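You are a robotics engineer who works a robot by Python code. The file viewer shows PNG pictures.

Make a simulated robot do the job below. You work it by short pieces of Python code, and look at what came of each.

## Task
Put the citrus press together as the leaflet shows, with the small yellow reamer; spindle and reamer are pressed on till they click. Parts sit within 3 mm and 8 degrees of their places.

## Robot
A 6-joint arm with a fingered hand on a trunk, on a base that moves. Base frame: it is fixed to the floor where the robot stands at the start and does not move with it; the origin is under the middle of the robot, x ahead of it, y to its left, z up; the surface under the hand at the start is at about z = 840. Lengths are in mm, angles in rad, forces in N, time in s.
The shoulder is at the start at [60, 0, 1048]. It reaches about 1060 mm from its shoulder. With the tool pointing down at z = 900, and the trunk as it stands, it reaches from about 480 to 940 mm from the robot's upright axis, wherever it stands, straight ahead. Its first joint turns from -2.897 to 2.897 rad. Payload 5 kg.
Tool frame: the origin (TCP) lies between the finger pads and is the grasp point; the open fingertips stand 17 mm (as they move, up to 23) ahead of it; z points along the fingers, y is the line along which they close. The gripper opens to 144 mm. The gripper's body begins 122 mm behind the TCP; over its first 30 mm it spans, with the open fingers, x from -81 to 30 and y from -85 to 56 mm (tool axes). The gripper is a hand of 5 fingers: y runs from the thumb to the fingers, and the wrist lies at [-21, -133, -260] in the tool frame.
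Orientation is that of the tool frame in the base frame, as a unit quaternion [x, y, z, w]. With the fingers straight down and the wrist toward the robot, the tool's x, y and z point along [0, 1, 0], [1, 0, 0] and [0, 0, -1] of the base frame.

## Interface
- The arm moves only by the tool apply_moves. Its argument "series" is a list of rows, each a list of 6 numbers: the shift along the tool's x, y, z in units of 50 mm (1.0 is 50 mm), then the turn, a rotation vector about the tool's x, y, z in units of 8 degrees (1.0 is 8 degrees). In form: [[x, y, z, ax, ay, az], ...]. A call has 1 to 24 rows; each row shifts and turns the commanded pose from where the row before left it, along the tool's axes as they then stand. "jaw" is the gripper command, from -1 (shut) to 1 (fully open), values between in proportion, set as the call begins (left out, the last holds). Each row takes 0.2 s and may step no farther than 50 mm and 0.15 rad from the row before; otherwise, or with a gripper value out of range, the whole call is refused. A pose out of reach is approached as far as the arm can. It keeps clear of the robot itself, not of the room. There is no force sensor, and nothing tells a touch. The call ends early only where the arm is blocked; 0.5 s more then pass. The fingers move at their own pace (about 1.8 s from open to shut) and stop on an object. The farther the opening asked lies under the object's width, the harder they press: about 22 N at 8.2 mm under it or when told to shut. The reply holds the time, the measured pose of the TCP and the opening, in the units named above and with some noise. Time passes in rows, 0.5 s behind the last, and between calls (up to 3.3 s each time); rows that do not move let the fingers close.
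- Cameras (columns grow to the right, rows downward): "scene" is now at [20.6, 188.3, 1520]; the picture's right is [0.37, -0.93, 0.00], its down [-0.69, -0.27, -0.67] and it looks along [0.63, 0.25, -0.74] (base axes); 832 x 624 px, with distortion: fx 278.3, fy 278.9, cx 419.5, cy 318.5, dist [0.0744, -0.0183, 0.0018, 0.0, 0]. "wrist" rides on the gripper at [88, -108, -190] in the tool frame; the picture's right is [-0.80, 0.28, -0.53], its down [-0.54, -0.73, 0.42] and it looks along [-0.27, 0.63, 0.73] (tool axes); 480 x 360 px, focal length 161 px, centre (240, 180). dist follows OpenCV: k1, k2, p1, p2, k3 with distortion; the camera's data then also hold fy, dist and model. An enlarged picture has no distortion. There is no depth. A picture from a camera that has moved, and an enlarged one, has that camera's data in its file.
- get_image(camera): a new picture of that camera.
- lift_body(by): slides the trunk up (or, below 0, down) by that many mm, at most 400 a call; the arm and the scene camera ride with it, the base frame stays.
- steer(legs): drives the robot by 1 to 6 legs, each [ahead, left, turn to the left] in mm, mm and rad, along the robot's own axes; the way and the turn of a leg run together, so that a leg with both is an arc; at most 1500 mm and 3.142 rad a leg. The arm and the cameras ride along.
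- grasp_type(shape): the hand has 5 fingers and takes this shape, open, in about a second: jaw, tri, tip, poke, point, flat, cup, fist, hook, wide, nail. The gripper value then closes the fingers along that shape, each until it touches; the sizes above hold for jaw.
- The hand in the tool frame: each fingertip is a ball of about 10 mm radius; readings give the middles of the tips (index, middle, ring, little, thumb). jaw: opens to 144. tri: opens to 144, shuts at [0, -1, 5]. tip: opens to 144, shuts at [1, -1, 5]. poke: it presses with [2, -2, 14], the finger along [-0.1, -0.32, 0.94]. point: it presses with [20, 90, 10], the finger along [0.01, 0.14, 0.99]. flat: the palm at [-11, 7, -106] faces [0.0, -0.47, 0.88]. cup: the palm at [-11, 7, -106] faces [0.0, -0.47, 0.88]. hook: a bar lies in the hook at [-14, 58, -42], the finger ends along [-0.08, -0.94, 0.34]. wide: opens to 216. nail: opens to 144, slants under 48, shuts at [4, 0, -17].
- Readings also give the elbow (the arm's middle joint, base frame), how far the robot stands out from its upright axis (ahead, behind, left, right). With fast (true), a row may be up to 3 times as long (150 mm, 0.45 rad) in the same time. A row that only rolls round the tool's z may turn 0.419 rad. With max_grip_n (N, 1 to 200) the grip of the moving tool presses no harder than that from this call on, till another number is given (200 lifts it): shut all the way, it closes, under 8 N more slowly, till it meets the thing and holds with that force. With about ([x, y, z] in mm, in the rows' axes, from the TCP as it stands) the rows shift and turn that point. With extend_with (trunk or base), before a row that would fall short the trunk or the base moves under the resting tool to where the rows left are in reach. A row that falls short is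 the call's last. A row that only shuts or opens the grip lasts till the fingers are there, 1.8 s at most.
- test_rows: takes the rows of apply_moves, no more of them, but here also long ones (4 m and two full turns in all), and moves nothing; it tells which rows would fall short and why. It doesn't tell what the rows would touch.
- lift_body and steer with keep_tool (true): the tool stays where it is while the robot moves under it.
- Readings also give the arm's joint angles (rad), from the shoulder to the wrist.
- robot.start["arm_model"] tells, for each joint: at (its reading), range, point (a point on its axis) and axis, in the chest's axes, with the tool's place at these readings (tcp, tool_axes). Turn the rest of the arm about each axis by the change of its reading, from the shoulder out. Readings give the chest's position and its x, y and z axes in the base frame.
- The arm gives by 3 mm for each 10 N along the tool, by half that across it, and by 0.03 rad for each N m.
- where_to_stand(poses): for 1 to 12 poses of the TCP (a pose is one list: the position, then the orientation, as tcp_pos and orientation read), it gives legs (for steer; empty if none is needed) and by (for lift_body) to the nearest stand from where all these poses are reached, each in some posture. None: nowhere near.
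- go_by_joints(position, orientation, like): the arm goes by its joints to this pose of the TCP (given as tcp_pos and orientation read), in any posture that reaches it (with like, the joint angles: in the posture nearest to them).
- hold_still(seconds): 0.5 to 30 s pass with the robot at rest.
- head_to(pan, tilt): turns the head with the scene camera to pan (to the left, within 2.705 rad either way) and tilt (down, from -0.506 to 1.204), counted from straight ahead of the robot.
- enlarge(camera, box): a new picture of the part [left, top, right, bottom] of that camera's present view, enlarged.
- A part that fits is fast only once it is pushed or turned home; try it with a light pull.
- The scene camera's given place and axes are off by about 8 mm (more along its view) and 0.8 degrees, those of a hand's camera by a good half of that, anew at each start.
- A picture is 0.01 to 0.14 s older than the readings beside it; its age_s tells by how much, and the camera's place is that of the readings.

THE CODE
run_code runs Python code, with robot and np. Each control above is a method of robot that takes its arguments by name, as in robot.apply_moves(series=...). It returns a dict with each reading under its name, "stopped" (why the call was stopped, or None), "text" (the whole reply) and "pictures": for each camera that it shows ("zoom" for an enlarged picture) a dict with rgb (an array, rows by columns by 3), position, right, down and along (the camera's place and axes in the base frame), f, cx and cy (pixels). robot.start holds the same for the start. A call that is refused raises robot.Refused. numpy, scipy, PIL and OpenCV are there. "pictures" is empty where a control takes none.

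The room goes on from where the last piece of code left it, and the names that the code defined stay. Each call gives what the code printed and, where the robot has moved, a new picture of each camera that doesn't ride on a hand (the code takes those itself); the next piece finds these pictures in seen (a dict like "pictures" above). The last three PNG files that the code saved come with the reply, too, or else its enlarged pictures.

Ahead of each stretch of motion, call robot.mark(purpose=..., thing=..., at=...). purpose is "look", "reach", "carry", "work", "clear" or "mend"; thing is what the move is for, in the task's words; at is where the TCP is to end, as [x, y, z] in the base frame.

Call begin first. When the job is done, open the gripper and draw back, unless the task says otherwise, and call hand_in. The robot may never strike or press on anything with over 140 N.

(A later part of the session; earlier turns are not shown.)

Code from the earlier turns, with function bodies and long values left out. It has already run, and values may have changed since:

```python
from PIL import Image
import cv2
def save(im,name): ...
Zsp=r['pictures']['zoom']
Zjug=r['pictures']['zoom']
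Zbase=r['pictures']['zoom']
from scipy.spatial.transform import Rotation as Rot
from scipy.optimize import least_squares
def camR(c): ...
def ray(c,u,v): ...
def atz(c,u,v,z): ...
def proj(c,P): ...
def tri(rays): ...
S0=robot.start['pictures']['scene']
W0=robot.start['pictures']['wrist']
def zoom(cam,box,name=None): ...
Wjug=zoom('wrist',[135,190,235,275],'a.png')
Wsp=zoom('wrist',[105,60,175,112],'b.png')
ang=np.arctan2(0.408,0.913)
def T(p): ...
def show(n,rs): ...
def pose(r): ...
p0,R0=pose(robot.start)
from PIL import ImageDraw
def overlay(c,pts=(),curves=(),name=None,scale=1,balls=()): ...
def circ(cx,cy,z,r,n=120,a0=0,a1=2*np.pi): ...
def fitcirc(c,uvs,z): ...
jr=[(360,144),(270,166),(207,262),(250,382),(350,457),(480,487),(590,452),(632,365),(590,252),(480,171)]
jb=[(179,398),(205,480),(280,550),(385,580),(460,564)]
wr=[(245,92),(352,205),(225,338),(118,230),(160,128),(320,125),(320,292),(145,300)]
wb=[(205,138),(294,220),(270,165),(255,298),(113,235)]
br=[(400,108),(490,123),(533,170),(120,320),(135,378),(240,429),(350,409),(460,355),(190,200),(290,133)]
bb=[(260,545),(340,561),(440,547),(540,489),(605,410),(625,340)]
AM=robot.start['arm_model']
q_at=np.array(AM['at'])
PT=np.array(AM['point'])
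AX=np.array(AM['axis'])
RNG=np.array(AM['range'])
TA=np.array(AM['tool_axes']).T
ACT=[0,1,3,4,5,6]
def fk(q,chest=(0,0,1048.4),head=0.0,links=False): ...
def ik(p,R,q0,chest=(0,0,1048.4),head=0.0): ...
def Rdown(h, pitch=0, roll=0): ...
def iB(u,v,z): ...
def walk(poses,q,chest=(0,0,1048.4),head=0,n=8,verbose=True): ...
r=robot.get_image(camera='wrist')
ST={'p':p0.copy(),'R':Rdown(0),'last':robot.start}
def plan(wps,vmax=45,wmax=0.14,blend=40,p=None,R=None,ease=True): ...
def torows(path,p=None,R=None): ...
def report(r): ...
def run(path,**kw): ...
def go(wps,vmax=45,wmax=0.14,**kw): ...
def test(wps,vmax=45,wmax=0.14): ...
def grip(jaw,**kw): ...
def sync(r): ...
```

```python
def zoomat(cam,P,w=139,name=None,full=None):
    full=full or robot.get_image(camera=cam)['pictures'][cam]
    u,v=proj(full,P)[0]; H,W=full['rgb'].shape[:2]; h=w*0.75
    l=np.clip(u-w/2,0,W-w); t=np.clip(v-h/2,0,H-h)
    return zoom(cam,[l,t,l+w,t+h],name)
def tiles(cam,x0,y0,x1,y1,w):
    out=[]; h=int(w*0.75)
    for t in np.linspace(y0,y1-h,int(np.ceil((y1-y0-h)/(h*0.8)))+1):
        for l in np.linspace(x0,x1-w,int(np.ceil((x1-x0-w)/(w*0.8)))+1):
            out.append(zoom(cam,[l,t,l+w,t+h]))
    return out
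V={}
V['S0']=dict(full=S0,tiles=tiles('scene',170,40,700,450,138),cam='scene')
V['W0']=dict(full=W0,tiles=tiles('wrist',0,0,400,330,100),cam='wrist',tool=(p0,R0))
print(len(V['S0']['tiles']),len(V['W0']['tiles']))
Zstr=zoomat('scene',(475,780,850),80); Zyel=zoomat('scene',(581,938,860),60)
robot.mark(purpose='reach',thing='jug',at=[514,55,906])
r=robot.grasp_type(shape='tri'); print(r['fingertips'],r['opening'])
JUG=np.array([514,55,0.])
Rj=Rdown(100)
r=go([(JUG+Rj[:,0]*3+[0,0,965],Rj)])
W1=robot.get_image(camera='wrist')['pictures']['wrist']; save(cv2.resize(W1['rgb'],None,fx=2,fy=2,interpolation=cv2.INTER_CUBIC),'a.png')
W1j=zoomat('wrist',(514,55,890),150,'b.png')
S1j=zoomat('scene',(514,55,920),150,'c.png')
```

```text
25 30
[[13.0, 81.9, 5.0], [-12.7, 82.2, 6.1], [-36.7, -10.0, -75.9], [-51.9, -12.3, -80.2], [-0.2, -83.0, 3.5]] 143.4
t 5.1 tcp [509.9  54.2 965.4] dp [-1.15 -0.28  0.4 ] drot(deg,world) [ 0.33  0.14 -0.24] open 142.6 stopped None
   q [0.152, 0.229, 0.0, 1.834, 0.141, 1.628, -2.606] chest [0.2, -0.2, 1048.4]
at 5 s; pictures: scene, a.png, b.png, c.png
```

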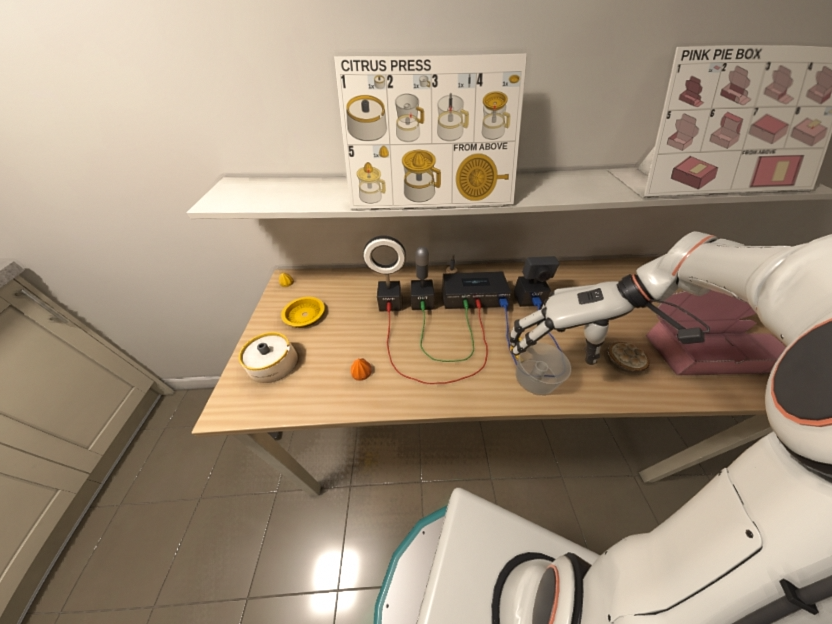

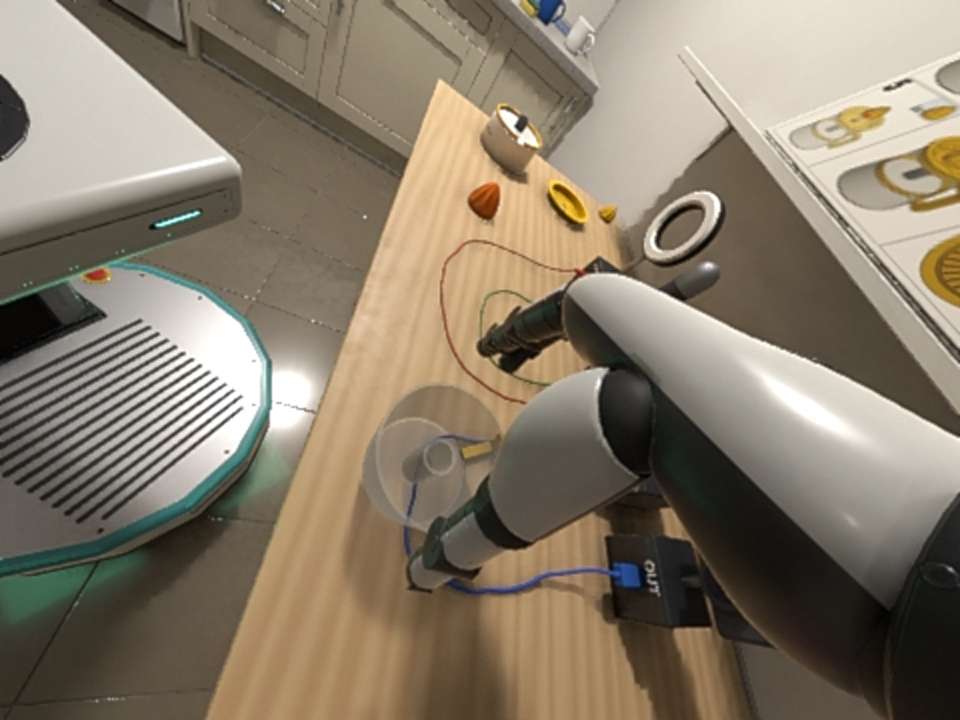

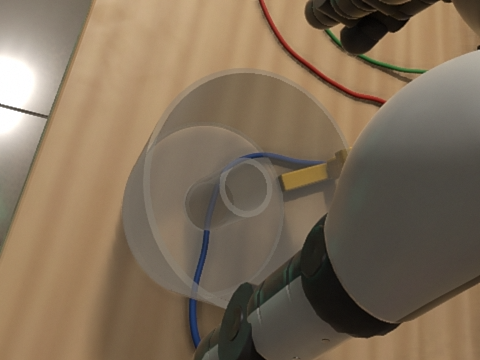

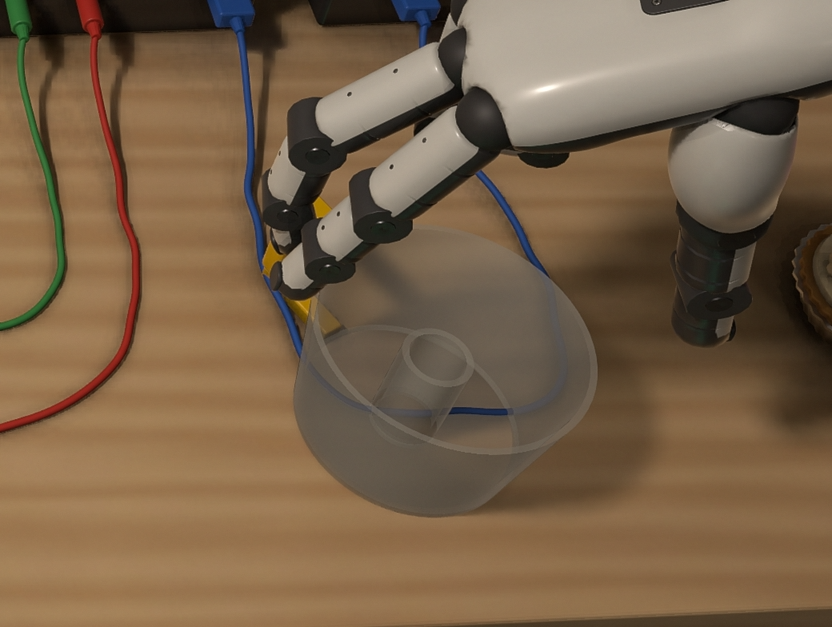

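```python
V['W1']=dict(full=W1,tiles=tiles('wrist',100,0,480,360,80),cam='wrist',tool=pose(ST['last']))
def vcam(view,P,mm=60,px=260,up=(0,0,1)):
    c=view['full']; o=np.array(c['position'],float); a=np.array(P,float)-o; D=np.linalg.norm(a); a/=D
    rt=np.cross(a,up); rt/=np.linalg.norm(rt); dn=np.cross(a,rt)
    W,H=(px,px) if np.isscalar(px) else px
    f=W*D/mm; vc=dict(position=o,right=rt,down=dn,along=a,f=f,cx=(W-1)/2,cy=(H-1)/2)
    uu,vv=np.meshgrid(np.arange(W),np.arange(H))
    pts=o+100*(a+((uu-vc['cx'])/f)[...,None]*rt+((vv-vc['cy'])/f)[...,None]*dn).reshape(-1,3)
    out=np.zeros((H,W,3),np.uint8); best=np.full((H,W),-1e9)
    for t in [c]+list(view['tiles']):
        h,w=t['rgb'].shape[:2]; q0=proj(t,P)[0]; rr=t['f']*mm/D*2+50
        if t is not c and (q0[0]<-rr or q0[0]>w+rr or q0[1]<-rr or q0[1]>h+rr): continue
        q=proj(t,pts).reshape(H,W,2).astype(np.float32)
        m=np.minimum(np.minimum(q[...,0],w-1-q[...,0]),np.minimum(q[...,1],h-1-q[...,1]))
        sc=np.where(m>=0,(0 if t is c else 1e4)+min(q0[0],w-q0[0],q0[1],h-q0[1]),-1e9)
        sel=sc>best
        if sel.any():
            im=cv2.remap(t['rgb'].astype(np.uint8),q[...,0],q[...,1],cv2.INTER_CUBIC); out[sel]=im[sel]; best[sel]=sc[sel]
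    vc['rgb']=out; return vc
SH={}
def sheet(items,name,px=240,cols=4):
    rows=int(np.ceil(len(items)/cols)); im=Image.new('RGB',(cols*px,rows*px)); d=ImageDraw.Draw(im); L=[]
    for i,(lab,vn,P,mm) in enumerate(items):
        vc=vcam(V[vn],P,mm,px); x,y=(i%cols)*px,(i//cols)*px
        im.paste(Image.fromarray(vc['rgb']),(x,y)); d.text((x+3,y+2),lab+' '+vn,fill=(255,255,0)); d.rectangle([x,y,x+px,y+px],outline=(0,0,0)); L.append((lab,vn,vc,x,y))
    im.save(name); SH[name]=(L,px,cols)
def wp(view,u,v,z): return atz(V[view]['full'],u,v,z)
def pair(lab,z,mm,**uv): return [(lab,k,wp(k,*v,z),mm) for k,v in uv.items()]
items=pair('tFL',840,70,S0=(192,433),W1=(220,40))+pair('shFL',1172,70,S0=(188,212),W1=(343,23))+pair('leafBL',1175,70,S0=(351,209),W1=(382,67))+pair('hub',925,50,S0=(262,347),W1=(262,59))\
 +pair('orange',890,60,S0=(360,359),W1=(249,92))+pair('ring',1060,170,S0=(384,254),W1=(341,114))
sheet(items,'a.png')
items=pair('tube',895,60,S0=(542,366),W0=(184,240),W1=(220,229))+pair('yel',880,70,S0=(283,274),)+pair('camplug',870,110,S0=(537,300),W0=(212,160),W1=(313,287))+pair('yel',880,70,W1=(307,103))+pair('redplug',870,70,S0=(389,305),W1=(293,135))+pair('mic',1030,90,S0=(422,254),W0=(33,20))
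sheet(items,'b.png')
```

```text
at 5 s; pictures: a.png, b.png
```

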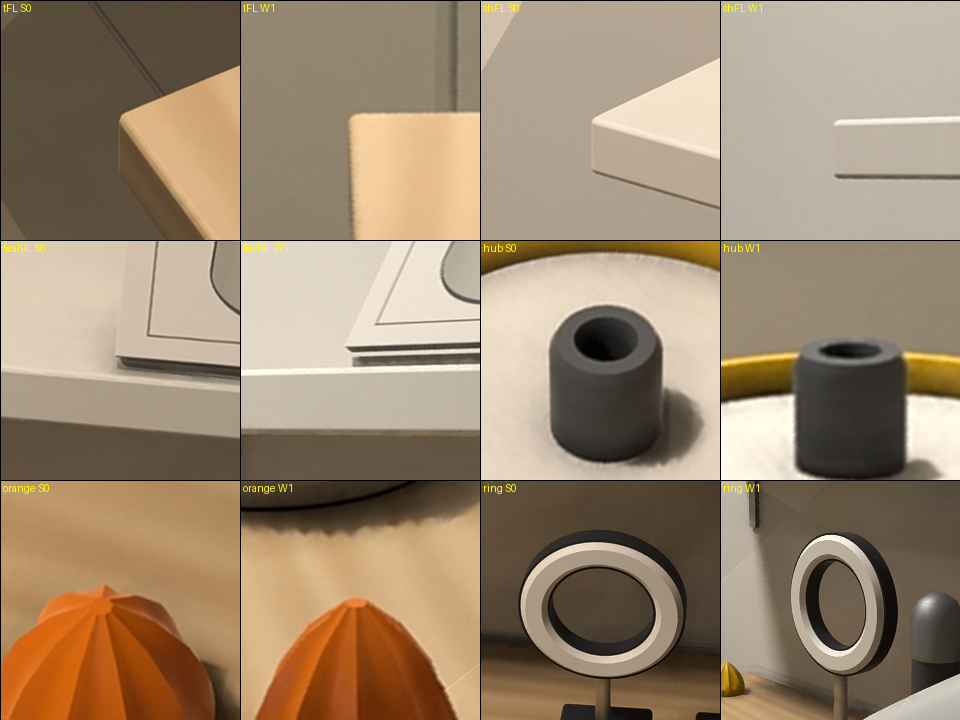

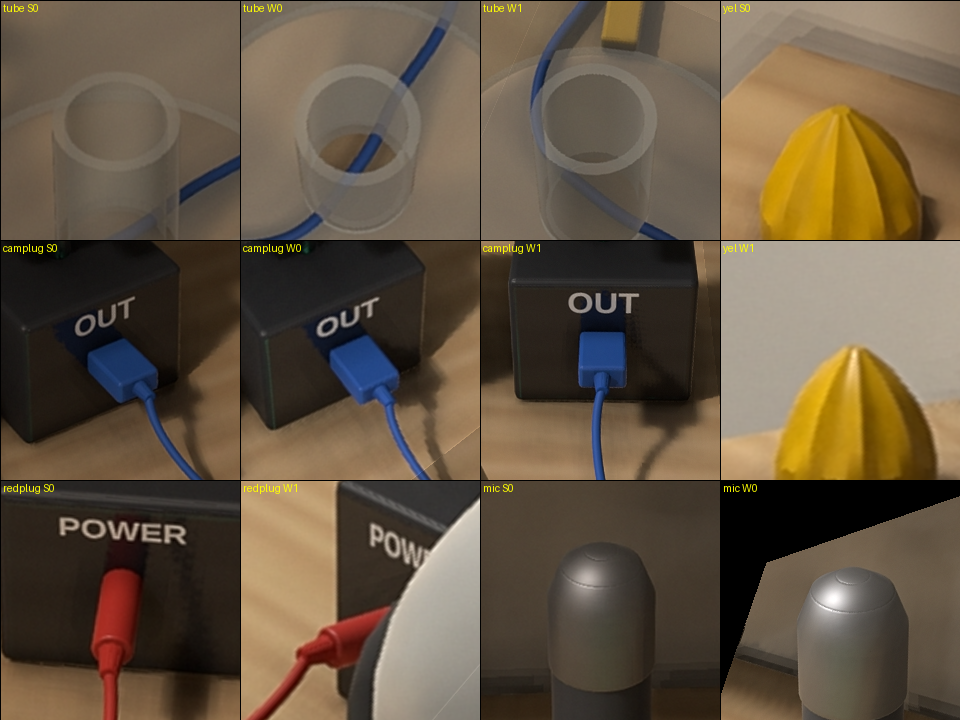

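```python
OBS=[]
def click(name,L):
    items,px,cols=SH[name]
    for lab,x,y in L:
        _,vn,vc,x0,y0=items[int(y//px)*cols+int(x//px)]
        o,d=ray(vc,x-x0,y-y0); OBS.append((lab,vn,camR(V[vn]['full'])@d))
click('a.png',[('tFL',121,117),('tFL',351,115),('shFLt',592,119),('shFLt',835,121),('shFLb',593,171),('shFLb',835,177),
 ('leafBL',116,356),('leafBL',345,348),('leafIn',148,336),('leafIn',374,324),('hub',606,339),('hub',850,350),('orange',102,605),('orange',356,603),('ring',598,611),('ring',828,604)])
click('b.png',[('tube',116,121),('tube',358,123),('tube',595,115),('yel',841,108),('yel',853,347),('U',105,317),('U',348,318),('U',604,304),
 ('camBL',30,442),('camBL',274,431),('camBL',515,399),('camTL',22,328),('camTL',262,333),('camTL',512,279),('camTR',179,267),('camTR',425,265),('camTR',697,279),('mic',596,553),('mic',848,575),('P',66,528),('P',377,537)])
CAL={'scene':np.zeros(6),'wrist':np.zeros(6)}; VE={}
def corr_pose(c,e):
    R=camR(c); return np.array(c['position'],float)+R.T@e[:3], Rot.from_rotvec(e[3:]/1000).as_matrix()@R
def ba(extra=None,verbose=True,fixed={}):
    labs=sorted({o[0] for o in OBS}); labs=[l for l in labs if sum(o[0]==l for o in OBS)>1 or l in fixed]; views=sorted({o[1] for o in OBS})
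    X0=[]
    for l in labs:
        if l in fixed: X0.append(fixed[l][0]); continue
        rs=[]
        for ll,vn,d in OBS:
            if ll==l: o,R=corr_pose(V[vn]['full'],CAL[V[vn]['cam']]); rs.append((o,R.T@d))
        X0.append(tri(rs)[0])
    x0=np.r_[CAL['scene'],CAL['wrist'],np.zeros(6*len(views)),np.ravel(X0)]
    def unpack(x): return {'scene':x[:6],'wrist':x[6:12]},dict(zip(views,x[12:12+6*len(views)].reshape(-1,6))),dict(zip(labs,x[12+6*len(views):].reshape(-1,3)))
    def f(x,det=False):
        C,E,X=unpack(x); res=[]; D=[]
        PO={v:corr_pose(V[v]['full'],C[V[v]['cam']]+E[v]) for v in views}
        for l,vn,d in OBS:
            if l not in X: continue
            o,R=PO[vn]; w=R@(X[l]-o); n=np.linalg.norm(w); e=np.cross(w/n,d)*n
            res.append(e/(0.25+0.0005*n)); D.append((l,vn,np.linalg.norm(e)))
        if det: return D
        res+= [C['scene']/[6,6,8,10,10,10],C['wrist']/[3,3,4,6,6,6]]
        for v in views: res.append(E[v]/([.5,.5,.5,1.5,1.5,1.5] if V[v]['cam']=='wrist' else [.4,.4,.4,.6,.6,.6]))
        for l,(P,s) in fixed.items():
            if l in X: res.append((X[l]-P)/s)
        if extra: res.append(np.array(extra(X)))
        return np.concatenate(res)
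    s=least_squares(f,x0,loss='soft_l1'); C,E,X=unpack(s.x)
    CAL.update({k:v.copy() for k,v in C.items()}); VE.update(E)
    cov=np.linalg.inv(s.jac.T@s.jac); sd=np.sqrt(np.diag(cov))
    if verbose:
        print('cost',round(s.cost,1)); print('scene',C['scene'],'sd',sd[:6]); print('wrist',C['wrist'],'sd',sd[6:12])
        for i,l in enumerate(labs): print('%8s'%l,X[l],'T',T(X[l]),'sd',sd[12+6*len(views)+3*i:][:3])
        print([(l,v,round(e,1)) for l,v,e in f(s.x,True) if e>0.8])
    return X
X=ba(extra=lambda X:[(X['tFL'][2]-X['camBL'][2])/1.5,(X['camTL'][2]-X['camTR'][2])/.5,(X['tFL'][2]-840)/8])
def fix(c,cam,vn=None):
    e=CAL[cam]+(VE.get(vn,0) if vn else 0); o,R=corr_pose(c,e); d=dict(c); d.update(position=o,right=R[0],down=R[1],along=R[2]); return d
a,b,c=fix(Zjug,'scene','S0'),fix(Wjug,'wrist','W0'),fix(W1j,'wrist','W1')
w1r=[(243,68),(190,86),(150,140),(144,195),(160,255),(200,296),(300,85),(343,140)]
for z in (905,910,915,920): print(z,fitcirc(a,jr,z)[0],fitcirc(b,wr,z)[0],fitcirc(c,w1r,z)[0])
```

```text
cost 10.4
scene [-2.44 -1.72  7.79 -0.96 14.68  3.84] sd [4.41 3.9  6.69 4.28 4.43 4.39]
wrist [ 1.91 -2.7   4.49  0.18  3.2  -1.86] sd [2.25 2.03 3.31 3.41 3.79 4.21]
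       P [583.36 552.72 895.19] T [758.1  266.61 895.19] sd [3.08 5.73 5.14]
       U [793.69 101.09 892.17] T [ 765.87 -231.53  892.17] sd [3.18 2.07 5.07]
   camBL [774.   138.43 838.98] T [ 763.13 -189.4   838.98] sd [2.89 2.21 5.26]
   camTL [778.12 139.36 903.67] T [ 767.27 -190.23  903.67] sd [2.96 2.19 4.95]
   camTR [812.43  64.57 903.72] T [ 768.08 -272.52  903.72] sd [3.26 2.02 4.97]
     hub [283.2  749.43 923.85] T [564.32 568.68 923.85] sd [4.97 7.67 4.83]
  leafBL [ 600.54  623.05 1173.27] T [ 802.48  323.82 1173.27] sd [3.6  6.68 4.36]
  leafIn [ 606.77  615.94 1179.39] T [ 805.27  314.78 1179.39] sd [3.6  6.62 4.36]
     mic [ 671.34  455.5  1055.04] T [ 798.76  141.96 1055.04] sd [3.68 5.41 4.82]
  orange [352.09 508.06 891.71] T [528.73 320.2  891.71] sd [3.44 5.13 4.85]
    ring [ 614.95  551.44 1034.  ] T [ 786.42  252.57 1034.  ] sd [3.24 5.85 4.59]
   shFLb [ 432.92  981.56 1151.95] T [ 795.72  719.52 1151.95] sd [ 5.48 10.47  4.57]
   shFLt [ 432.79  981.43 1168.83] T [ 795.55  719.45 1168.83] sd [ 5.48 10.49  4.58]
     tFL [ 65.67 789.54 838.66] T [382.08 694.04 838.66] sd [6.85 8.26 5.07]
    tube [516.97  58.83 890.52] T [ 495.99 -157.21  890.52] sd [0.84 0.99 4.77]
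     yel [580.2  954.58 882.  ] T [919.18 634.8  882.  ] sd [ 5.27 10.14  5.67]
[('ring', 'S0', np.float64(1.7)), ('camTR', 'S0', np.float64(1.0))]
905 [521.4   56.83 905.    62.63] [518.8   57.48 905.    61.8 ] [517.63  60.74 905.    63.28]
910 [517.34  57.95 910.    62.11] [517.55  58.4  910.    61.01] [516.12  58.25 910.    62.01]
915 [513.28  59.06 915.    61.6 ] [516.3   59.33 915.    60.22] [514.62  55.76 915.    60.73]
920 [509.22  60.18 920.    61.09] [515.04  60.25 920.    59.43] [513.11  53.27 920.    59.46]
at 5 s; pictures: none, as the robot has not moved
```

```python
robot.mark(purpose='reach',thing='jug',at=[517,58,901])
r=go([((517.3,58.6,945),None),((517.3,58.6,901),None)],vmax=25)
r=grip(-1,max_grip_n=16)
def snap(vn,cam,pts=(),w=80):
    full=robot.get_image(camera=cam)['pictures'][cam]
    V[vn]=dict(full=full,cam=cam,tiles=[],tool=pose(ST['last']),rd=ST['last'])
    if cam=='wrist': V[vn]['tiles']=tiles('wrist',0,0,480,360,80)
    else: V[vn]['tiles']=tiles('scene',0,0,832,624,138)
    return V[vn]
def cv(vn,P,mm,px=(900,700),up=(0,0,1)):
    # virtual view with calibrated pose
    v=V[vn]; cam=v['cam']
    vv=dict(full=fix(v['full'],cam,vn),tiles=[fix(t,cam,vn) for t in v['tiles']])
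    return vcam(vv,P,mm,px,up)
import time; t0=time.time()
snap('W2','wrist'); snap('S2','scene'); print(time.time()-t0)
a=cv('W2',(517,58,890),220); save(a['rgb'],'a.png')
b=cv('S2',(517,58,900),240); save(b['rgb'],'b.png')
```

```text
t 6.4 tcp [514.6  59.2 901.6] dp [-2.7  0.6  0.6] drot(deg,world) [ 0.32  0.26 -0.24] open 142.6 stopped None
   q [0.14, 0.321, 0.0, 1.878, 0.225, 1.48, -2.621] chest [1.0, 0.7, 1048.6]
t 7.9 tcp [514.3  59.  901.5] dp [-3.   0.4  0.5] drot(deg,world) [ 0.33  0.14 -0.24] open 114.2 stopped None
   q [0.141, 0.319, 0.0, 1.88, 0.227, 1.478, -2.623] chest [1.0, 0.7, 1048.6]
   tips [[11.8, 67.8, 6.1], [-13.3, 67.3, 5.2], [-35.3, -9.7, -80.1], [-51.3, -10.8, -89.0], [-0.1, -66.6, 4.1]]
75.60605025291443
at 8 s; pictures: scene, a.png, b.png
```

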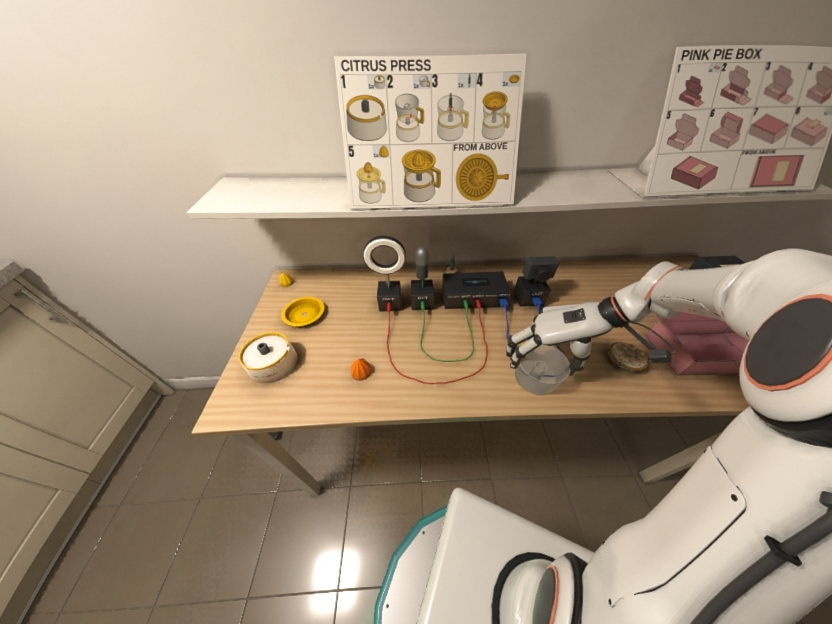

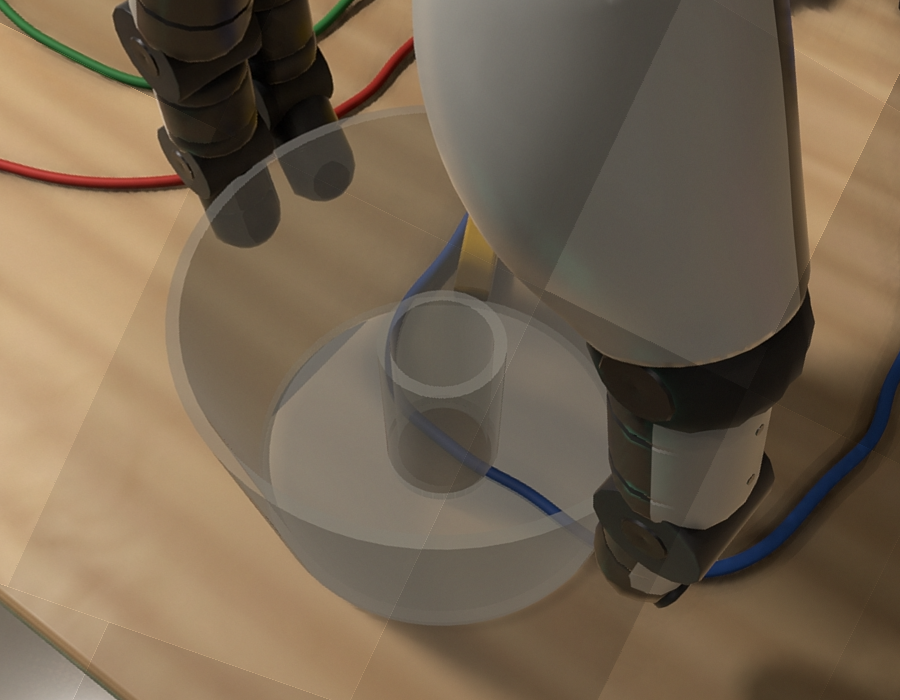

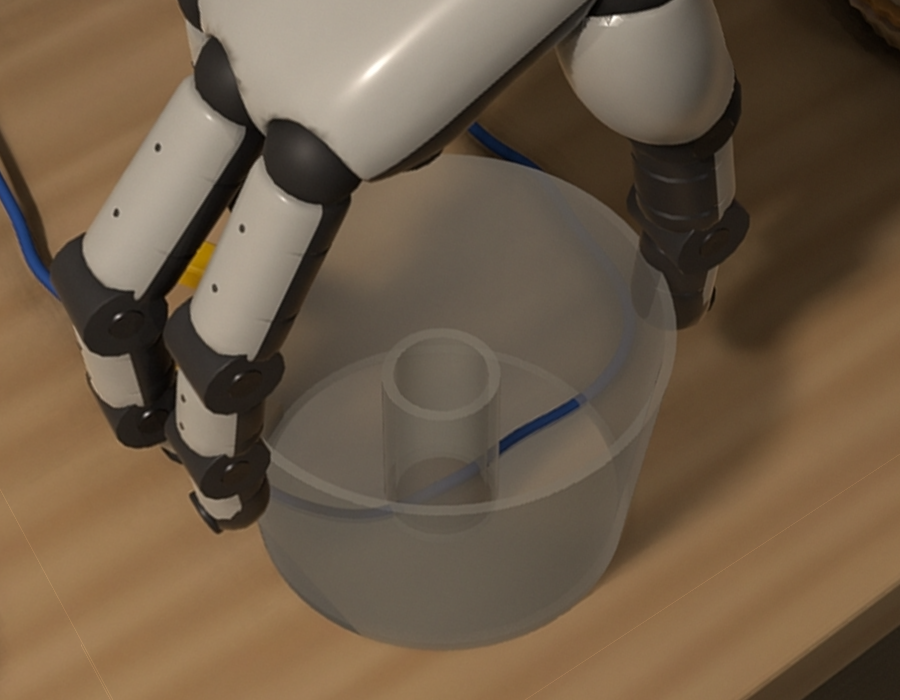

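```python
a,b=fix(Zsp,'scene','S0'),fix(Wsp,'wrist','W0')
show('sp top',[ray(a,392,205),ray(b,230,96)]); show('sp shoulder',[ray(a,385,278),ray(b,226,141)]); show('holder top',[ray(a,372,413),ray(b,220,223)]); show('switch BL',[ray(a,253,465),ray(b,58,210)])
print('switch BL at 904',T(atz(a,253,465,904)))
zs=fix(Zstr,'scene','S0'); save(zs['rgb'],'a.png')
HANDC=[((-21,-133,-260),(-21,-76,-184),42),((5,-60,-170),(5,35,-105),28),((-52,-60,-170),(-52,30,-110),28),((0,-50,-130),(0,-62,-70),26),((0,-62,-70),(0,-60,0),13),((0,40,-100),(0,75,-50),24),((0,75,-50),(0,60,0),20),((88,-108,-190),(88,-108,-190),25),((80,-112,-200),(0,-125,-240),14)]
def caps(q,chest,head):
    p,R,L=fk(q,chest,head,True)
    C=[(L[1],L[3],80),(L[3],L[4],70),(L[4],L[5],55),(L[5],L[6],50)]
    return C+[(p+R@np.array(a_,float),p+R@np.array(b_,float),r_) for a_,b_,r_ in HANDC]
def segd(a0,a1,b0,b1):
    s=np.linspace(0,1,80)[:,None]; A=a0+s*(a1-a0); d=b1-b0; t=np.clip((A-b0)@d/max(d@d,1e-9),0,1)[:,None]
    return np.linalg.norm(A-(b0+t*d),axis=1).min()
def los(q,chest,head,P):
    cam=np.array(chest)+Rot.from_euler('z',head).apply([20,188,472])
    return min(segd(np.array(P,float),cam,a_,b_)-r_ for a_,b_,r_ in caps(q,chest,head))
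PB=np.array([283.2,749.4,0]); notch=PB+[58*np.cos(-1.073),58*np.sin(-1.073),905]
qn=np.array(ST['last']['joint angles'])
for (u,v,hd,dz) in [(20,330,24,0),(20,400,24,0),(20,450,24,0),(20,500,24,0),(20,400,24,100)]:
    ch=iB(u,v,1048.4+dz); hd=np.radians(hd); print('--- stand',u,v,dz)
    q=np.array([-0.4,-0.3,0,2.0,-0.3,0.9,-0.1])
    q1=walk([(PB+[0,0,1000],Rdown(-12)),(PB+[0,0,965],Rdown(-12))],q,ch,hd,n=4)[-1]; print(' jug LOS notch, hub',los(q1,ch,hd,notch),los(q1,ch,hd,PB+[0,0,924]))
    for h in (60,78):
        walk([(iB(700,25,960),Rdown(h,0,-50)),(iB(915,25,940),Rdown(h,0,-50))],q1,ch,hd,n=5)
    for h in (40,90,130):
        q2=walk([(PB+[0,0,1010],Rdown(h,0,-50))],q1,ch,hd,n=5)[-1]; print(' spindle h',h,'LOS hub',los(q2,ch,hd,PB+[0,0,924]))
    walk([(iB(919,635,855),Rdown(10,0,25))],q1,ch,hd,n=5)
```

```text
sp top [853.07 406.7  927.73] T [944.77  23.27 927.73] [0.1 0.1]
sp shoulder [852.71 406.69 905.67] T [944.44  23.41 905.67] [0.5 0.5]
holder top [853.49 407.01 861.12] T [945.28  23.37 861.12] [0.7 0.7]
switch BL [766.56 413.38 904.23] T [868.51  64.66 904.23] [0.3 0.3]
switch BL at 904 [869.25  64.65 904.  ]
--- stand 20 330 0
[ 283.  749. 1000.] [-0.69  0.13  0.    1.87 -1.08  1.28  1.29] err 0.0
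[283. 749. 965.] [-0.69  0.16  0.    1.92 -1.08  1.2   1.38] err 0.0
 jug LOS notch, hub 2.8558198542451123 12.767950633742473
[629. 308. 960.] [ 0.38  0.26  0.    1.97 -2.86  0.05  1.61] err 42.4
[825. 396. 940.] [ 0.36  0.78  0.    1.26 -1.97 -0.21  0.88] err 38.0
[629. 308. 960.] [ 0.66  0.33  0.    1.92 -1.41 -0.78  0.23] err 0.0
[825. 396. 940.] [ 0.46  0.83  0.    1.16 -1.75 -0.64  0.69] err 0.0
[ 283.  749. 1010.] [-0.9   0.24  0.    1.9  -1.56  1.38  0.52] err 0.0
 spindle h 40 LOS hub -36.5825324355602
[ 283.  749. 1010.] [-0.64 -0.19  0.    2.4  -1.93  0.29  0.84] err 0.0
 spindle h 90 LOS hub -29.522390593214478
[ 283.  749. 1010.] [-0.18 -0.13  0.    2.33 -1.49 -0.85  0.32] err 39.4
 spindle h 130 LOS hub 5.34070319811606
[580. 955. 855.] [-0.31  1.    0.    0.98 -0.19  0.47  0.63] err 0.0
--- stand 20 400 0
[ 283.  749. 1000.] [-0.57  0.01  0.    2.   -1.05  1.17  1.24] err 0.0
[283. 749. 965.] [-0.57  0.05  0.    2.05 -1.07  1.09  1.34] err 0.0
 jug LOS notch, hub 11.733157111025477 20.89536535066066
[629. 308. 960.] [ 0.64  0.35  0.    1.89 -1.27 -0.48  0.14] err 0.0
[825. 396. 940.] [ 0.45  0.87  0.    1.1  -2.05 -0.34  0.98] err 0.0
[629. 308. 960.] [ 0.76  0.44  0.    1.76 -1.5  -0.88  0.33] err 0.0
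[825. 396. 940.] [ 0.55  0.96  0.    0.95 -1.83 -0.77  0.82] err 0.0
[ 283.  749. 1010.] [-0.8   0.11  0.    2.07 -1.58  1.27  0.57] err 0.0
 spindle h 40 LOS hub -25.19982151019571
[ 283.  749. 1010.] [-0.44 -0.31  0.    2.49 -2.38  0.12  1.27] err 0.0
 spindle h 90 LOS hub -10.39175804428238
[ 283.  749. 1010.] [ 0.03 -0.14  0.    2.35 -1.52 -1.04  0.33] err 56.7
 spindle h 130 LOS hub 3.7449739103670474
[580. 955. 855.] [-0.21  0.94  0.    1.09  0.01  0.41  0.41] err 0.0
--- stand 20 450 0
[ 283.  749. 1000.] [-0.46 -0.05  0.    2.08 -1.02  1.09  1.19] err 0.0
[283. 749. 965.] [-0.46 -0.01  0.    2.12 -1.05  1.01  1.29] err 0.0
 jug LOS notch, hub 18.37222803849599 15.933313811571399
[629. 308. 960.] [ 0.72  0.43  0.    1.78 -1.39 -0.54  0.25] err 0.0
[825. 396. 940.] [ 0.52  0.95  0.    0.95 -2.1  -0.44  1.07] err 0.0
[629. 308. 960.] [ 0.82  0.53  0.    1.62 -1.55 -0.95  0.4 ] err 0.0
[825. 396. 940.] [ 0.61  1.09  0.    0.72 -1.88 -0.88  0.95] err 0.0
[ 283.  749. 1010.] [-0.71  0.02  0.    2.18 -1.6   1.18  0.59] err 0.0
 spindle h 40 LOS hub -26.474536451189643
[ 283.  749. 1010.] [-0.28 -0.36  0.    2.54 -0.84 -0.11 -0.25] err 0.0
 spindle h 90 LOS hub -3.7291945105326363
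[ 283.  749. 1010.] [ 0.17 -0.13  0.    2.33 -1.54 -1.18  0.34] err 0.0
 spindle h 130 LOS hub 3.448214880919725
[580. 955. 855.] [-0.14  0.91  0.    1.14  0.16  0.4   0.21] err 0.0
--- stand 20 500 0
[ 283.  749. 1000.] [-0.35 -0.11  0.    2.13 -0.99  1.    1.12] err 0.0
[283. 749. 965.] [-0.35 -0.07  0.    2.18 -1.02  0.92  1.23] err 0.0
 jug LOS notch, hub 20.512098095650202 10.933395148407637
[629. 308. 960.] [ 0.78  0.51  0.    1.65 -1.5  -0.6   0.36] err 0.0
[825. 396. 940.] [ 0.58  1.08  0.    0.73 -2.17 -0.56  1.19] err 0.0
[629. 308. 960.] [ 0.88  0.62  0.    1.47 -1.6  -1.02  0.49] err 0.0
[825. 396. 940.] [ 0.66  1.37  0.    0.21 -1.97 -1.08  1.21] err 3.1
[ 283.  749. 1010.] [-0.61 -0.06  0.    2.26 -1.62  1.08  0.6 ] err 0.0
 spindle h 40 LOS hub -29.20954421460141
[ 283.  749. 1010.] [-0.09 -0.4   0.    2.56 -1.35 -0.27  0.23] err 0.0
 spindle h 90 LOS hub 1.9089056285444919
[ 283.  749. 1010.] [ 0.31 -0.09  0.    2.3  -1.56 -1.31  0.34] err 0.5
 spindle h 130 LOS hub 6.5728263777002525
[580. 955. 855.] [-0.06  0.89  0.    1.17  0.3   0.41  0.02] err 0.0
--- stand 20 400 100
[ 283.  749. 1000.] [-0.57  0.15  0.    2.12 -1.12  0.96  1.54] err 0.0
[283. 749. 965.] [-0.57  0.21  0.    2.14 -1.17  0.89  1.65] err 0.0
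 jug LOS notch, hub 11.349743402566517 17.166528226303328
[629. 308. 960.] [ 0.45  0.52  0.    1.84 -2.86  0.13  1.53] err 62.9
[825. 396. 940.] [ 0.45  1.    0.    1.12 -1.51 -0.28  0.4 ] err 57.2
[629. 308. 960.] [ 0.76  0.6   0.    1.79 -1.29 -0.87  0.04] err 66.8
[825. 396. 940.] [ 0.55  1.08  0.    0.97 -1.65 -0.71  0.56] err 0.0
[ 283.  749. 1010.] [-0.8   0.29  0.    2.14 -1.69  1.19  0.87] err 0.0
 spindle h 40 LOS hub -27.92058169156379
[ 283.  749. 1010.] [-0.49 -0.06  0.    2.56 -2.86  0.46  1.62] err 9.0
 spindle h 90 LOS hub -28.34260522616622
[ 283.  749. 1010.] [-0.49 -0.1   0.    2.46 -2.86  0.02  1.39] err 105.9
 spindle h 130 LOS hub -13.798820974144903
[580. 955. 855.] [-0.21  1.09  0.    1.08  0.12  0.26  0.37] err 0.0
at 8 s; pictures: a.png
```

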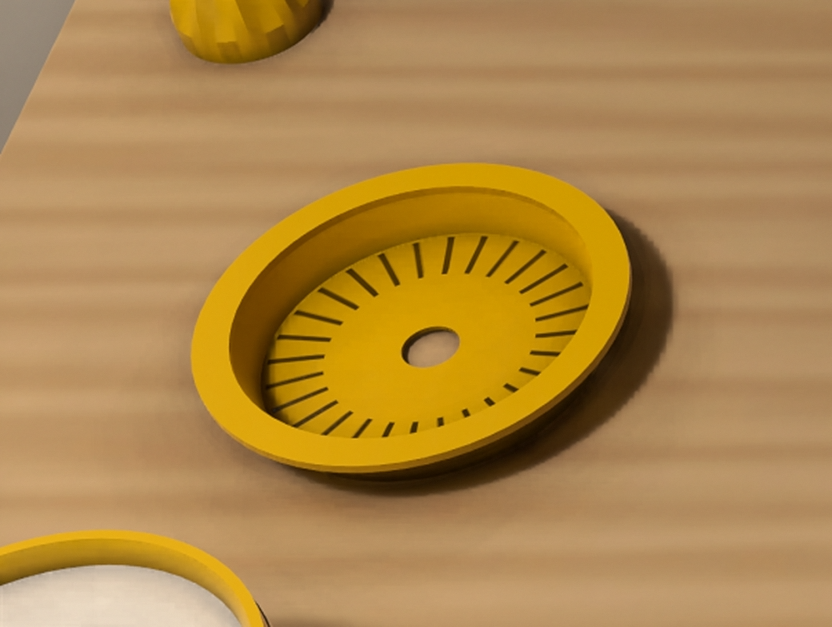

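```python
BOX={'shelf':((796,-1500,1152),(1010,720,1500)),'wall':((1000,-2000,0),(1100,2000,2000)),'switch':((765,-165,840),(870,66,905)),
 'micbase':((765,100,840),(835,185,905)),'mic':((778,120,900),(821,164,1057)),'ring':((775,188,900),(815,318,1098)),'camdev':((760,-275,840),(845,-185,1000)),'table':((382,-1000,800),(1000,694,840))}
def Tn(P):
    c,s=np.cos(ang),np.sin(ang); return np.stack([c*P[:,0]+s*P[:,1],-s*P[:,0]+c*P[:,1],P[:,2]],1)
def clear(C):
    out={}
    for i,(a_,b_,r_) in enumerate(C):
        A=Tn(a_+np.linspace(0,1,25)[:,None]*(b_-a_))
        for k,(lo,hi) in BOX.items():
            d=np.linalg.norm(np.maximum(0,np.maximum(np.array(lo)-A,A-np.array(hi))),axis=1).min()-r_
            if k not in out or d<out[k][0]: out[k]=(d,i)
    return {k:(int(v[0]),v[1]) for k,v in out.items() if v[0]<60}
def ikpos(p,R,ch,hd):
    best=None
    for j5 in (0,-1.2,1.2):
        for j7 in (0,-1.5,1.5):
            d=np.array(p)-ch; q0=np.array([-(np.arctan2(d[1],d[0])-hd),0.4,0,1.7,j5,0.9,j7])
            q,e=ik(np.array(p,float),R,q0,ch,hd)
            if e<1 and q[5]>0: return q
    return None
for (u,v,hd,dz) in [(20,330,24,0),(20,330,24,-120),(20,400,24,-120)]:
    ch=iB(u,v,1048.4+dz); hd=np.radians(hd); print('--- stand',u,v,dz)
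    for roll in (-35,-45):
      for h in (55,70,85):
        s=''
        for P in (iB(945,23,917),iB(935,23,945),iB(870,23,995),iB(720,23,1000)):
            q=ikpos(P,Rdown(h,0,roll),ch,hd)
            print(roll,h,T(P).round(),q, clear(caps(q,ch,hd)) if q is not None else '')
```

```text
--- stand 20 330 0
-35 55 [945.  23. 917.] [ 0.36  1.03  0.    0.77  0.23  0.62 -1.52] {'shelf': (-21, 3), 'wall': (-18, 9), 'switch': (13, 8), 'mic': (-6, 11), 'ring': (42, 11), 'table': (56, 10)}
-35 55 [935.  23. 945.] [ 0.37  0.96  0.    0.82  0.22  0.64 -1.52] {'shelf': (-35, 3), 'wall': (-8, 9), 'switch': (29, 8), 'mic': (3, 11), 'ring': (45, 11)}
-35 55 [870.  23. 995.] [ 0.4   0.7   0.    1.15  0.32  0.59 -1.63] {'shelf': (-28, 6), 'wall': (56, 9), 'mic': (21, 5)}
-35 55 [ 720.   23. 1000.] [ 0.52  0.3   0.    1.73  0.71  0.48 -2.05] {'shelf': (40, 6), 'mic': (10, 9)}
-35 70 [945.  23. 917.] [ 0.43  1.11  0.    0.62  0.42  0.88 -2.  ] {'shelf': (-17, 3), 'wall': (-6, 10), 'switch': (22, 8), 'mic': (36, 11), 'table': (56, 10)}
-35 70 [935.  23. 945.] [ 0.43  1.04  0.    0.68  0.41  0.89 -2.01] {'shelf': (-31, 3), 'wall': (3, 10), 'switch': (33, 8), 'mic': (35, 5)}
-35 70 [870.  23. 995.] [ 0.47  0.75  0.    1.06  0.52  0.84 -2.12] {'shelf': (-28, 6), 'mic': (15, 5)}
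-35 70 [ 720.   23. 1000.] [ 0.6   0.36  0.    1.65  0.76  0.79 -2.46] {'shelf': (48, 6), 'mic': (11, 9)}
-35 85 [945.  23. 917.] None 
-35 85 [935.  23. 945.] None 
-35 85 [870.  23. 995.] [ 0.53  0.88  0.    0.85  0.49  1.17 -2.44] {'shelf': (-28, 6), 'mic': (14, 5)}
-35 85 [ 720.   23. 1000.] [ 0.66  0.46  0.    1.52  0.66  1.11 -2.74] {'shelf': (57, 6), 'mic': (25, 9)}
-45 55 [945.  23. 917.] [ 0.33  0.93  0.    1.02  0.34  0.29 -1.57] {'shelf': (8, 2), 'wall': (-16, 10), 'switch': (13, 8), 'mic': (-11, 3), 'ring': (32, 11), 'table': (56, 10)}
-45 55 [935.  23. 945.] [ 0.34  0.87  0.    1.06  0.31  0.31 -1.55] {'shelf': (-7, 3), 'wall': (-6, 10), 'switch': (29, 8), 'mic': (-6, 5), 'ring': (36, 11)}
-45 55 [870.  23. 995.] [ 0.37  0.62  0.    1.34  0.47  0.29 -1.72] {'shelf': (-19, 6), 'wall': (58, 10), 'mic': (0, 5), 'ring': (55, 5)}
-45 55 [ 720.   23. 1000.] [ 0.48  0.25  0.    1.87  1.23  0.26 -2.54] {'shelf': (52, 6), 'mic': (6, 9)}
-45 70 [945.  23. 917.] [ 0.41  0.96  0.    0.96  0.78  0.55 -2.31] {'shelf': (16, 3), 'wall': (-6, 10), 'switch': (20, 8), 'mic': (20, 5), 'table': (56, 10)}
-45 70 [935.  23. 945.] [ 0.42  0.9   0.    1.    0.75  0.57 -2.28] {'shelf': (-1, 3), 'wall': (3, 10), 'switch': (33, 8), 'mic': (17, 5)}
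-45 70 [870.  23. 995.] [ 0.46  0.65  0.    1.29  0.84  0.58 -2.4 ] {'shelf': (-16, 6), 'mic': (-2, 5)}
-45 70 [ 720.   23. 1000.] [ 0.59  0.29  0.    1.81  1.12  0.62 -2.82] {'mic': (12, 9)}
-45 85 [945.  23. 917.] [ 0.48  1.08  0.    0.75  0.73  0.92 -2.59] {'shelf': (16, 3), 'wall': (5, 10), 'switch': (29, 8), 'mic': (37, 5), 'table': (56, 10)}
-45 85 [935.  23. 945.] [ 0.49  1.01  0.    0.81  0.72  0.93 -2.59] {'shelf': (0, 3), 'wall': (15, 10), 'switch': (40, 8), 'mic': (31, 5)}
-45 85 [870.  23. 995.] [ 0.53  0.74  0.    1.14  0.78  0.93 -2.7 ] {'shelf': (-14, 6), 'mic': (1, 5)}
-45 85 [ 720.   23. 1000.] None 
--- stand 20 330 -120
-35 55 [945.  23. 917.] [ 0.36  1.04  0.    0.45  0.01  0.96 -1.47] {'shelf': (-21, 3), 'wall': (-18, 9), 'switch': (13, 8), 'mic': (-6, 11), 'ring': (42, 11), 'table': (56, 10)}
-35 55 [935.  23. 945.] [ 0.37  1.    0.    0.46 -0.01  1.   -1.47] {'shelf': (-35, 3), 'wall': (-8, 9), 'switch': (29, 8), 'mic': (3, 11), 'ring': (45, 11)}
-35 55 [870.  23. 995.] [ 0.4   0.68  0.    0.89  0.09  0.89 -1.53] {'shelf': (-28, 6), 'wall': (56, 9), 'mic': (21, 5)}
-35 55 [ 720.   23. 1000.] [ 0.52  0.23  0.    1.53  0.34  0.74 -1.77] {'shelf': (40, 6), 'mic': (10, 9)}
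-35 70 [945.  23. 917.] None 
-35 70 [935.  23. 945.] None 
-35 70 [870.  23. 995.] [ 0.47  0.75  0.    0.77  0.27  1.12 -1.96] {'shelf': (-28, 6), 'mic': (15, 5)}
-35 70 [ 720.   23. 1000.] [ 0.6   0.29  0.    1.45  0.49  1.   -2.23] {'shelf': (48, 6), 'mic': (11, 9)}
-35 85 [945.  23. 917.] None 
-35 85 [935.  23. 945.] None 
-35 85 [870.  23. 995.] [ 0.53  0.99  0.    0.36  0.25  1.52 -2.27] {'shelf': (-28, 6), 'mic': (14, 5)}
-35 85 [ 720.   23. 1000.] [ 0.66  0.39  0.    1.31  0.47  1.31 -2.56] {'shelf': (57, 6), 'mic': (25, 9)}
-45 55 [945.  23. 917.] [ 0.33  0.85  0.    0.86  0.07  0.55 -1.43] {'shelf': (8, 2), 'wall': (-16, 10), 'switch': (13, 8), 'mic': (-11, 3), 'ring': (32, 11), 'table': (56, 10)}
-45 55 [935.  23. 945.] [ 0.34  0.8   0.    0.87  0.06  0.59 -1.43] {'shelf': (-7, 3), 'wall': (-6, 10), 'switch': (29, 8), 'mic': (-6, 5), 'ring': (36, 11)}
-45 55 [870.  23. 995.] [ 0.37  0.56  0.    1.14  0.13  0.57 -1.51] {'shelf': (-19, 6), 'wall': (58, 10), 'mic': (0, 5), 'ring': (55, 5)}
-45 55 [ 720.   23. 1000.] [ 0.48  0.15  0.    1.7   0.47  0.47 -1.85] {'shelf': (52, 6), 'mic': (6, 9)}
-45 70 [945.  23. 917.] [ 0.41  0.89  0.    0.8   0.46  0.75 -2.04] {'shelf': (16, 3), 'wall': (-6, 10), 'switch': (20, 8), 'mic': (20, 5), 'table': (56, 10)}
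-45 70 [935.  23. 945.] [ 0.42  0.84  0.    0.81  0.42  0.79 -2.03] {'shelf': (-1, 3), 'wall': (3, 10), 'switch': (33, 8), 'mic': (17, 5)}
-45 70 [870.  23. 995.] [ 0.46  0.59  0.    1.08  0.49  0.79 -2.11] {'shelf': (-16, 6), 'mic': (-2, 5)}
-45 70 [ 720.   23. 1000.] [ 0.59  0.19  0.    1.64  0.72  0.77 -2.43] {'mic': (12, 9)}
-45 85 [945.  23. 917.] [ 0.48  1.06  0.    0.5   0.49  1.13 -2.38] {'shelf': (16, 3), 'wall': (5, 10), 'switch': (29, 8), 'mic': (37, 5), 'table': (56, 10)}
-45 85 [935.  23. 945.] [ 0.49  1.01  0.    0.52  0.47  1.16 -2.37] {'shelf': (0, 3), 'wall': (15, 10), 'switch': (40, 8), 'mic': (31, 5)}
-45 85 [870.  23. 995.] [ 0.53  0.71  0.    0.91  0.54  1.13 -2.48] {'shelf': (-14, 6), 'mic': (1, 5)}
-45 85 [ 720.   23. 1000.] [ 0.67  0.29  0.    1.51  0.69  1.12 -2.76] {'mic': (30, 10)}
--- stand 20 400 -120
-35 55 [945.  23. 917.] None 
-35 55 [935.  23. 945.] None 
-35 55 [870.  23. 995.] [ 0.5   0.84  0.    0.62  0.09  1.05 -1.64] {'shelf': (-28, 6), 'wall': (56, 9), 'mic': (21, 5)}
-35 55 [ 720.   23. 1000.] [ 0.63  0.34  0.    1.39  0.38  0.84 -1.91] {'shelf': (40, 6), 'mic': (10, 9)}
-35 70 [945.  23. 917.] None 
-35 70 [935.  23. 945.] None 
-35 70 [870.  23. 995.] None 
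-35 70 [ 720.   23. 1000.] [ 0.7   0.42  0.    1.27  0.46  1.12 -2.31] {'shelf': (48, 6), 'mic': (11, 9)}
-35 85 [945.  23. 917.] None 
-35 85 [935.  23. 945.] None 
-35 85 [870.  23. 995.] None 
-35 85 [ 720.   23. 1000.] [ 0.75  0.55  0.    1.08  0.41  1.45 -2.62] {'shelf': (57, 6), 'mic': (25, 9)}
-45 55 [945.  23. 917.] [ 0.42  0.99  0.    0.61  0.13  0.7  -1.59] {'shelf': (8, 2), 'wall': (-16, 10), 'switch': (13, 8), 'mic': (-11, 3), 'ring': (32, 11), 'table': (56, 10)}
-45 55 [935.  23. 945.] [ 0.43  0.94  0.    0.63  0.11  0.74 -1.59] {'shelf': (-7, 3), 'wall': (-6, 10), 'switch': (29, 8), 'mic': (-6, 5), 'ring': (36, 11)}
-45 55 [870.  23. 995.] [ 0.47  0.67  0.    0.97  0.22  0.68 -1.68] {'shelf': (-19, 6), 'wall': (58, 10), 'mic': (0, 5), 'ring': (55, 5)}
-45 55 [ 720.   23. 1000.] [ 0.6   0.25  0.    1.57  0.56  0.57 -2.05] {'shelf': (52, 6), 'mic': (6, 9)}
-45 70 [945.  23. 917.] [ 0.5   1.12  0.    0.39  0.35  0.98 -2.06] {'shelf': (16, 3), 'wall': (-6, 10), 'switch': (20, 8), 'mic': (20, 5), 'table': (56, 10)}
-45 70 [935.  23. 945.] [ 0.5   1.06  0.    0.42  0.33  1.01 -2.06] {'shelf': (-1, 3), 'wall': (3, 10), 'switch': (33, 8), 'mic': (17, 5)}
-45 70 [870.  23. 995.] [ 0.55  0.73  0.    0.87  0.46  0.93 -2.18] {'shelf': (-16, 6), 'mic': (-2, 5)}
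-45 70 [ 720.   23. 1000.] [ 0.69  0.31  0.    1.49  0.7   0.89 -2.51] {'mic': (12, 9)}
-45 85 [945.  23. 917.] None 
-45 85 [935.  23. 945.] None 
-45 85 [870.  23. 995.] [ 0.62  0.92  0.    0.54  0.45  1.33 -2.48] {'shelf': (-14, 6), 'mic': (1, 5)}
-45 85 [ 720.   23. 1000.] [ 0.76  0.43  0.    1.32  0.64  1.25 -2.81] {'mic': (30, 10)}
at 8 s; pictures: none, as the robot has not moved
```

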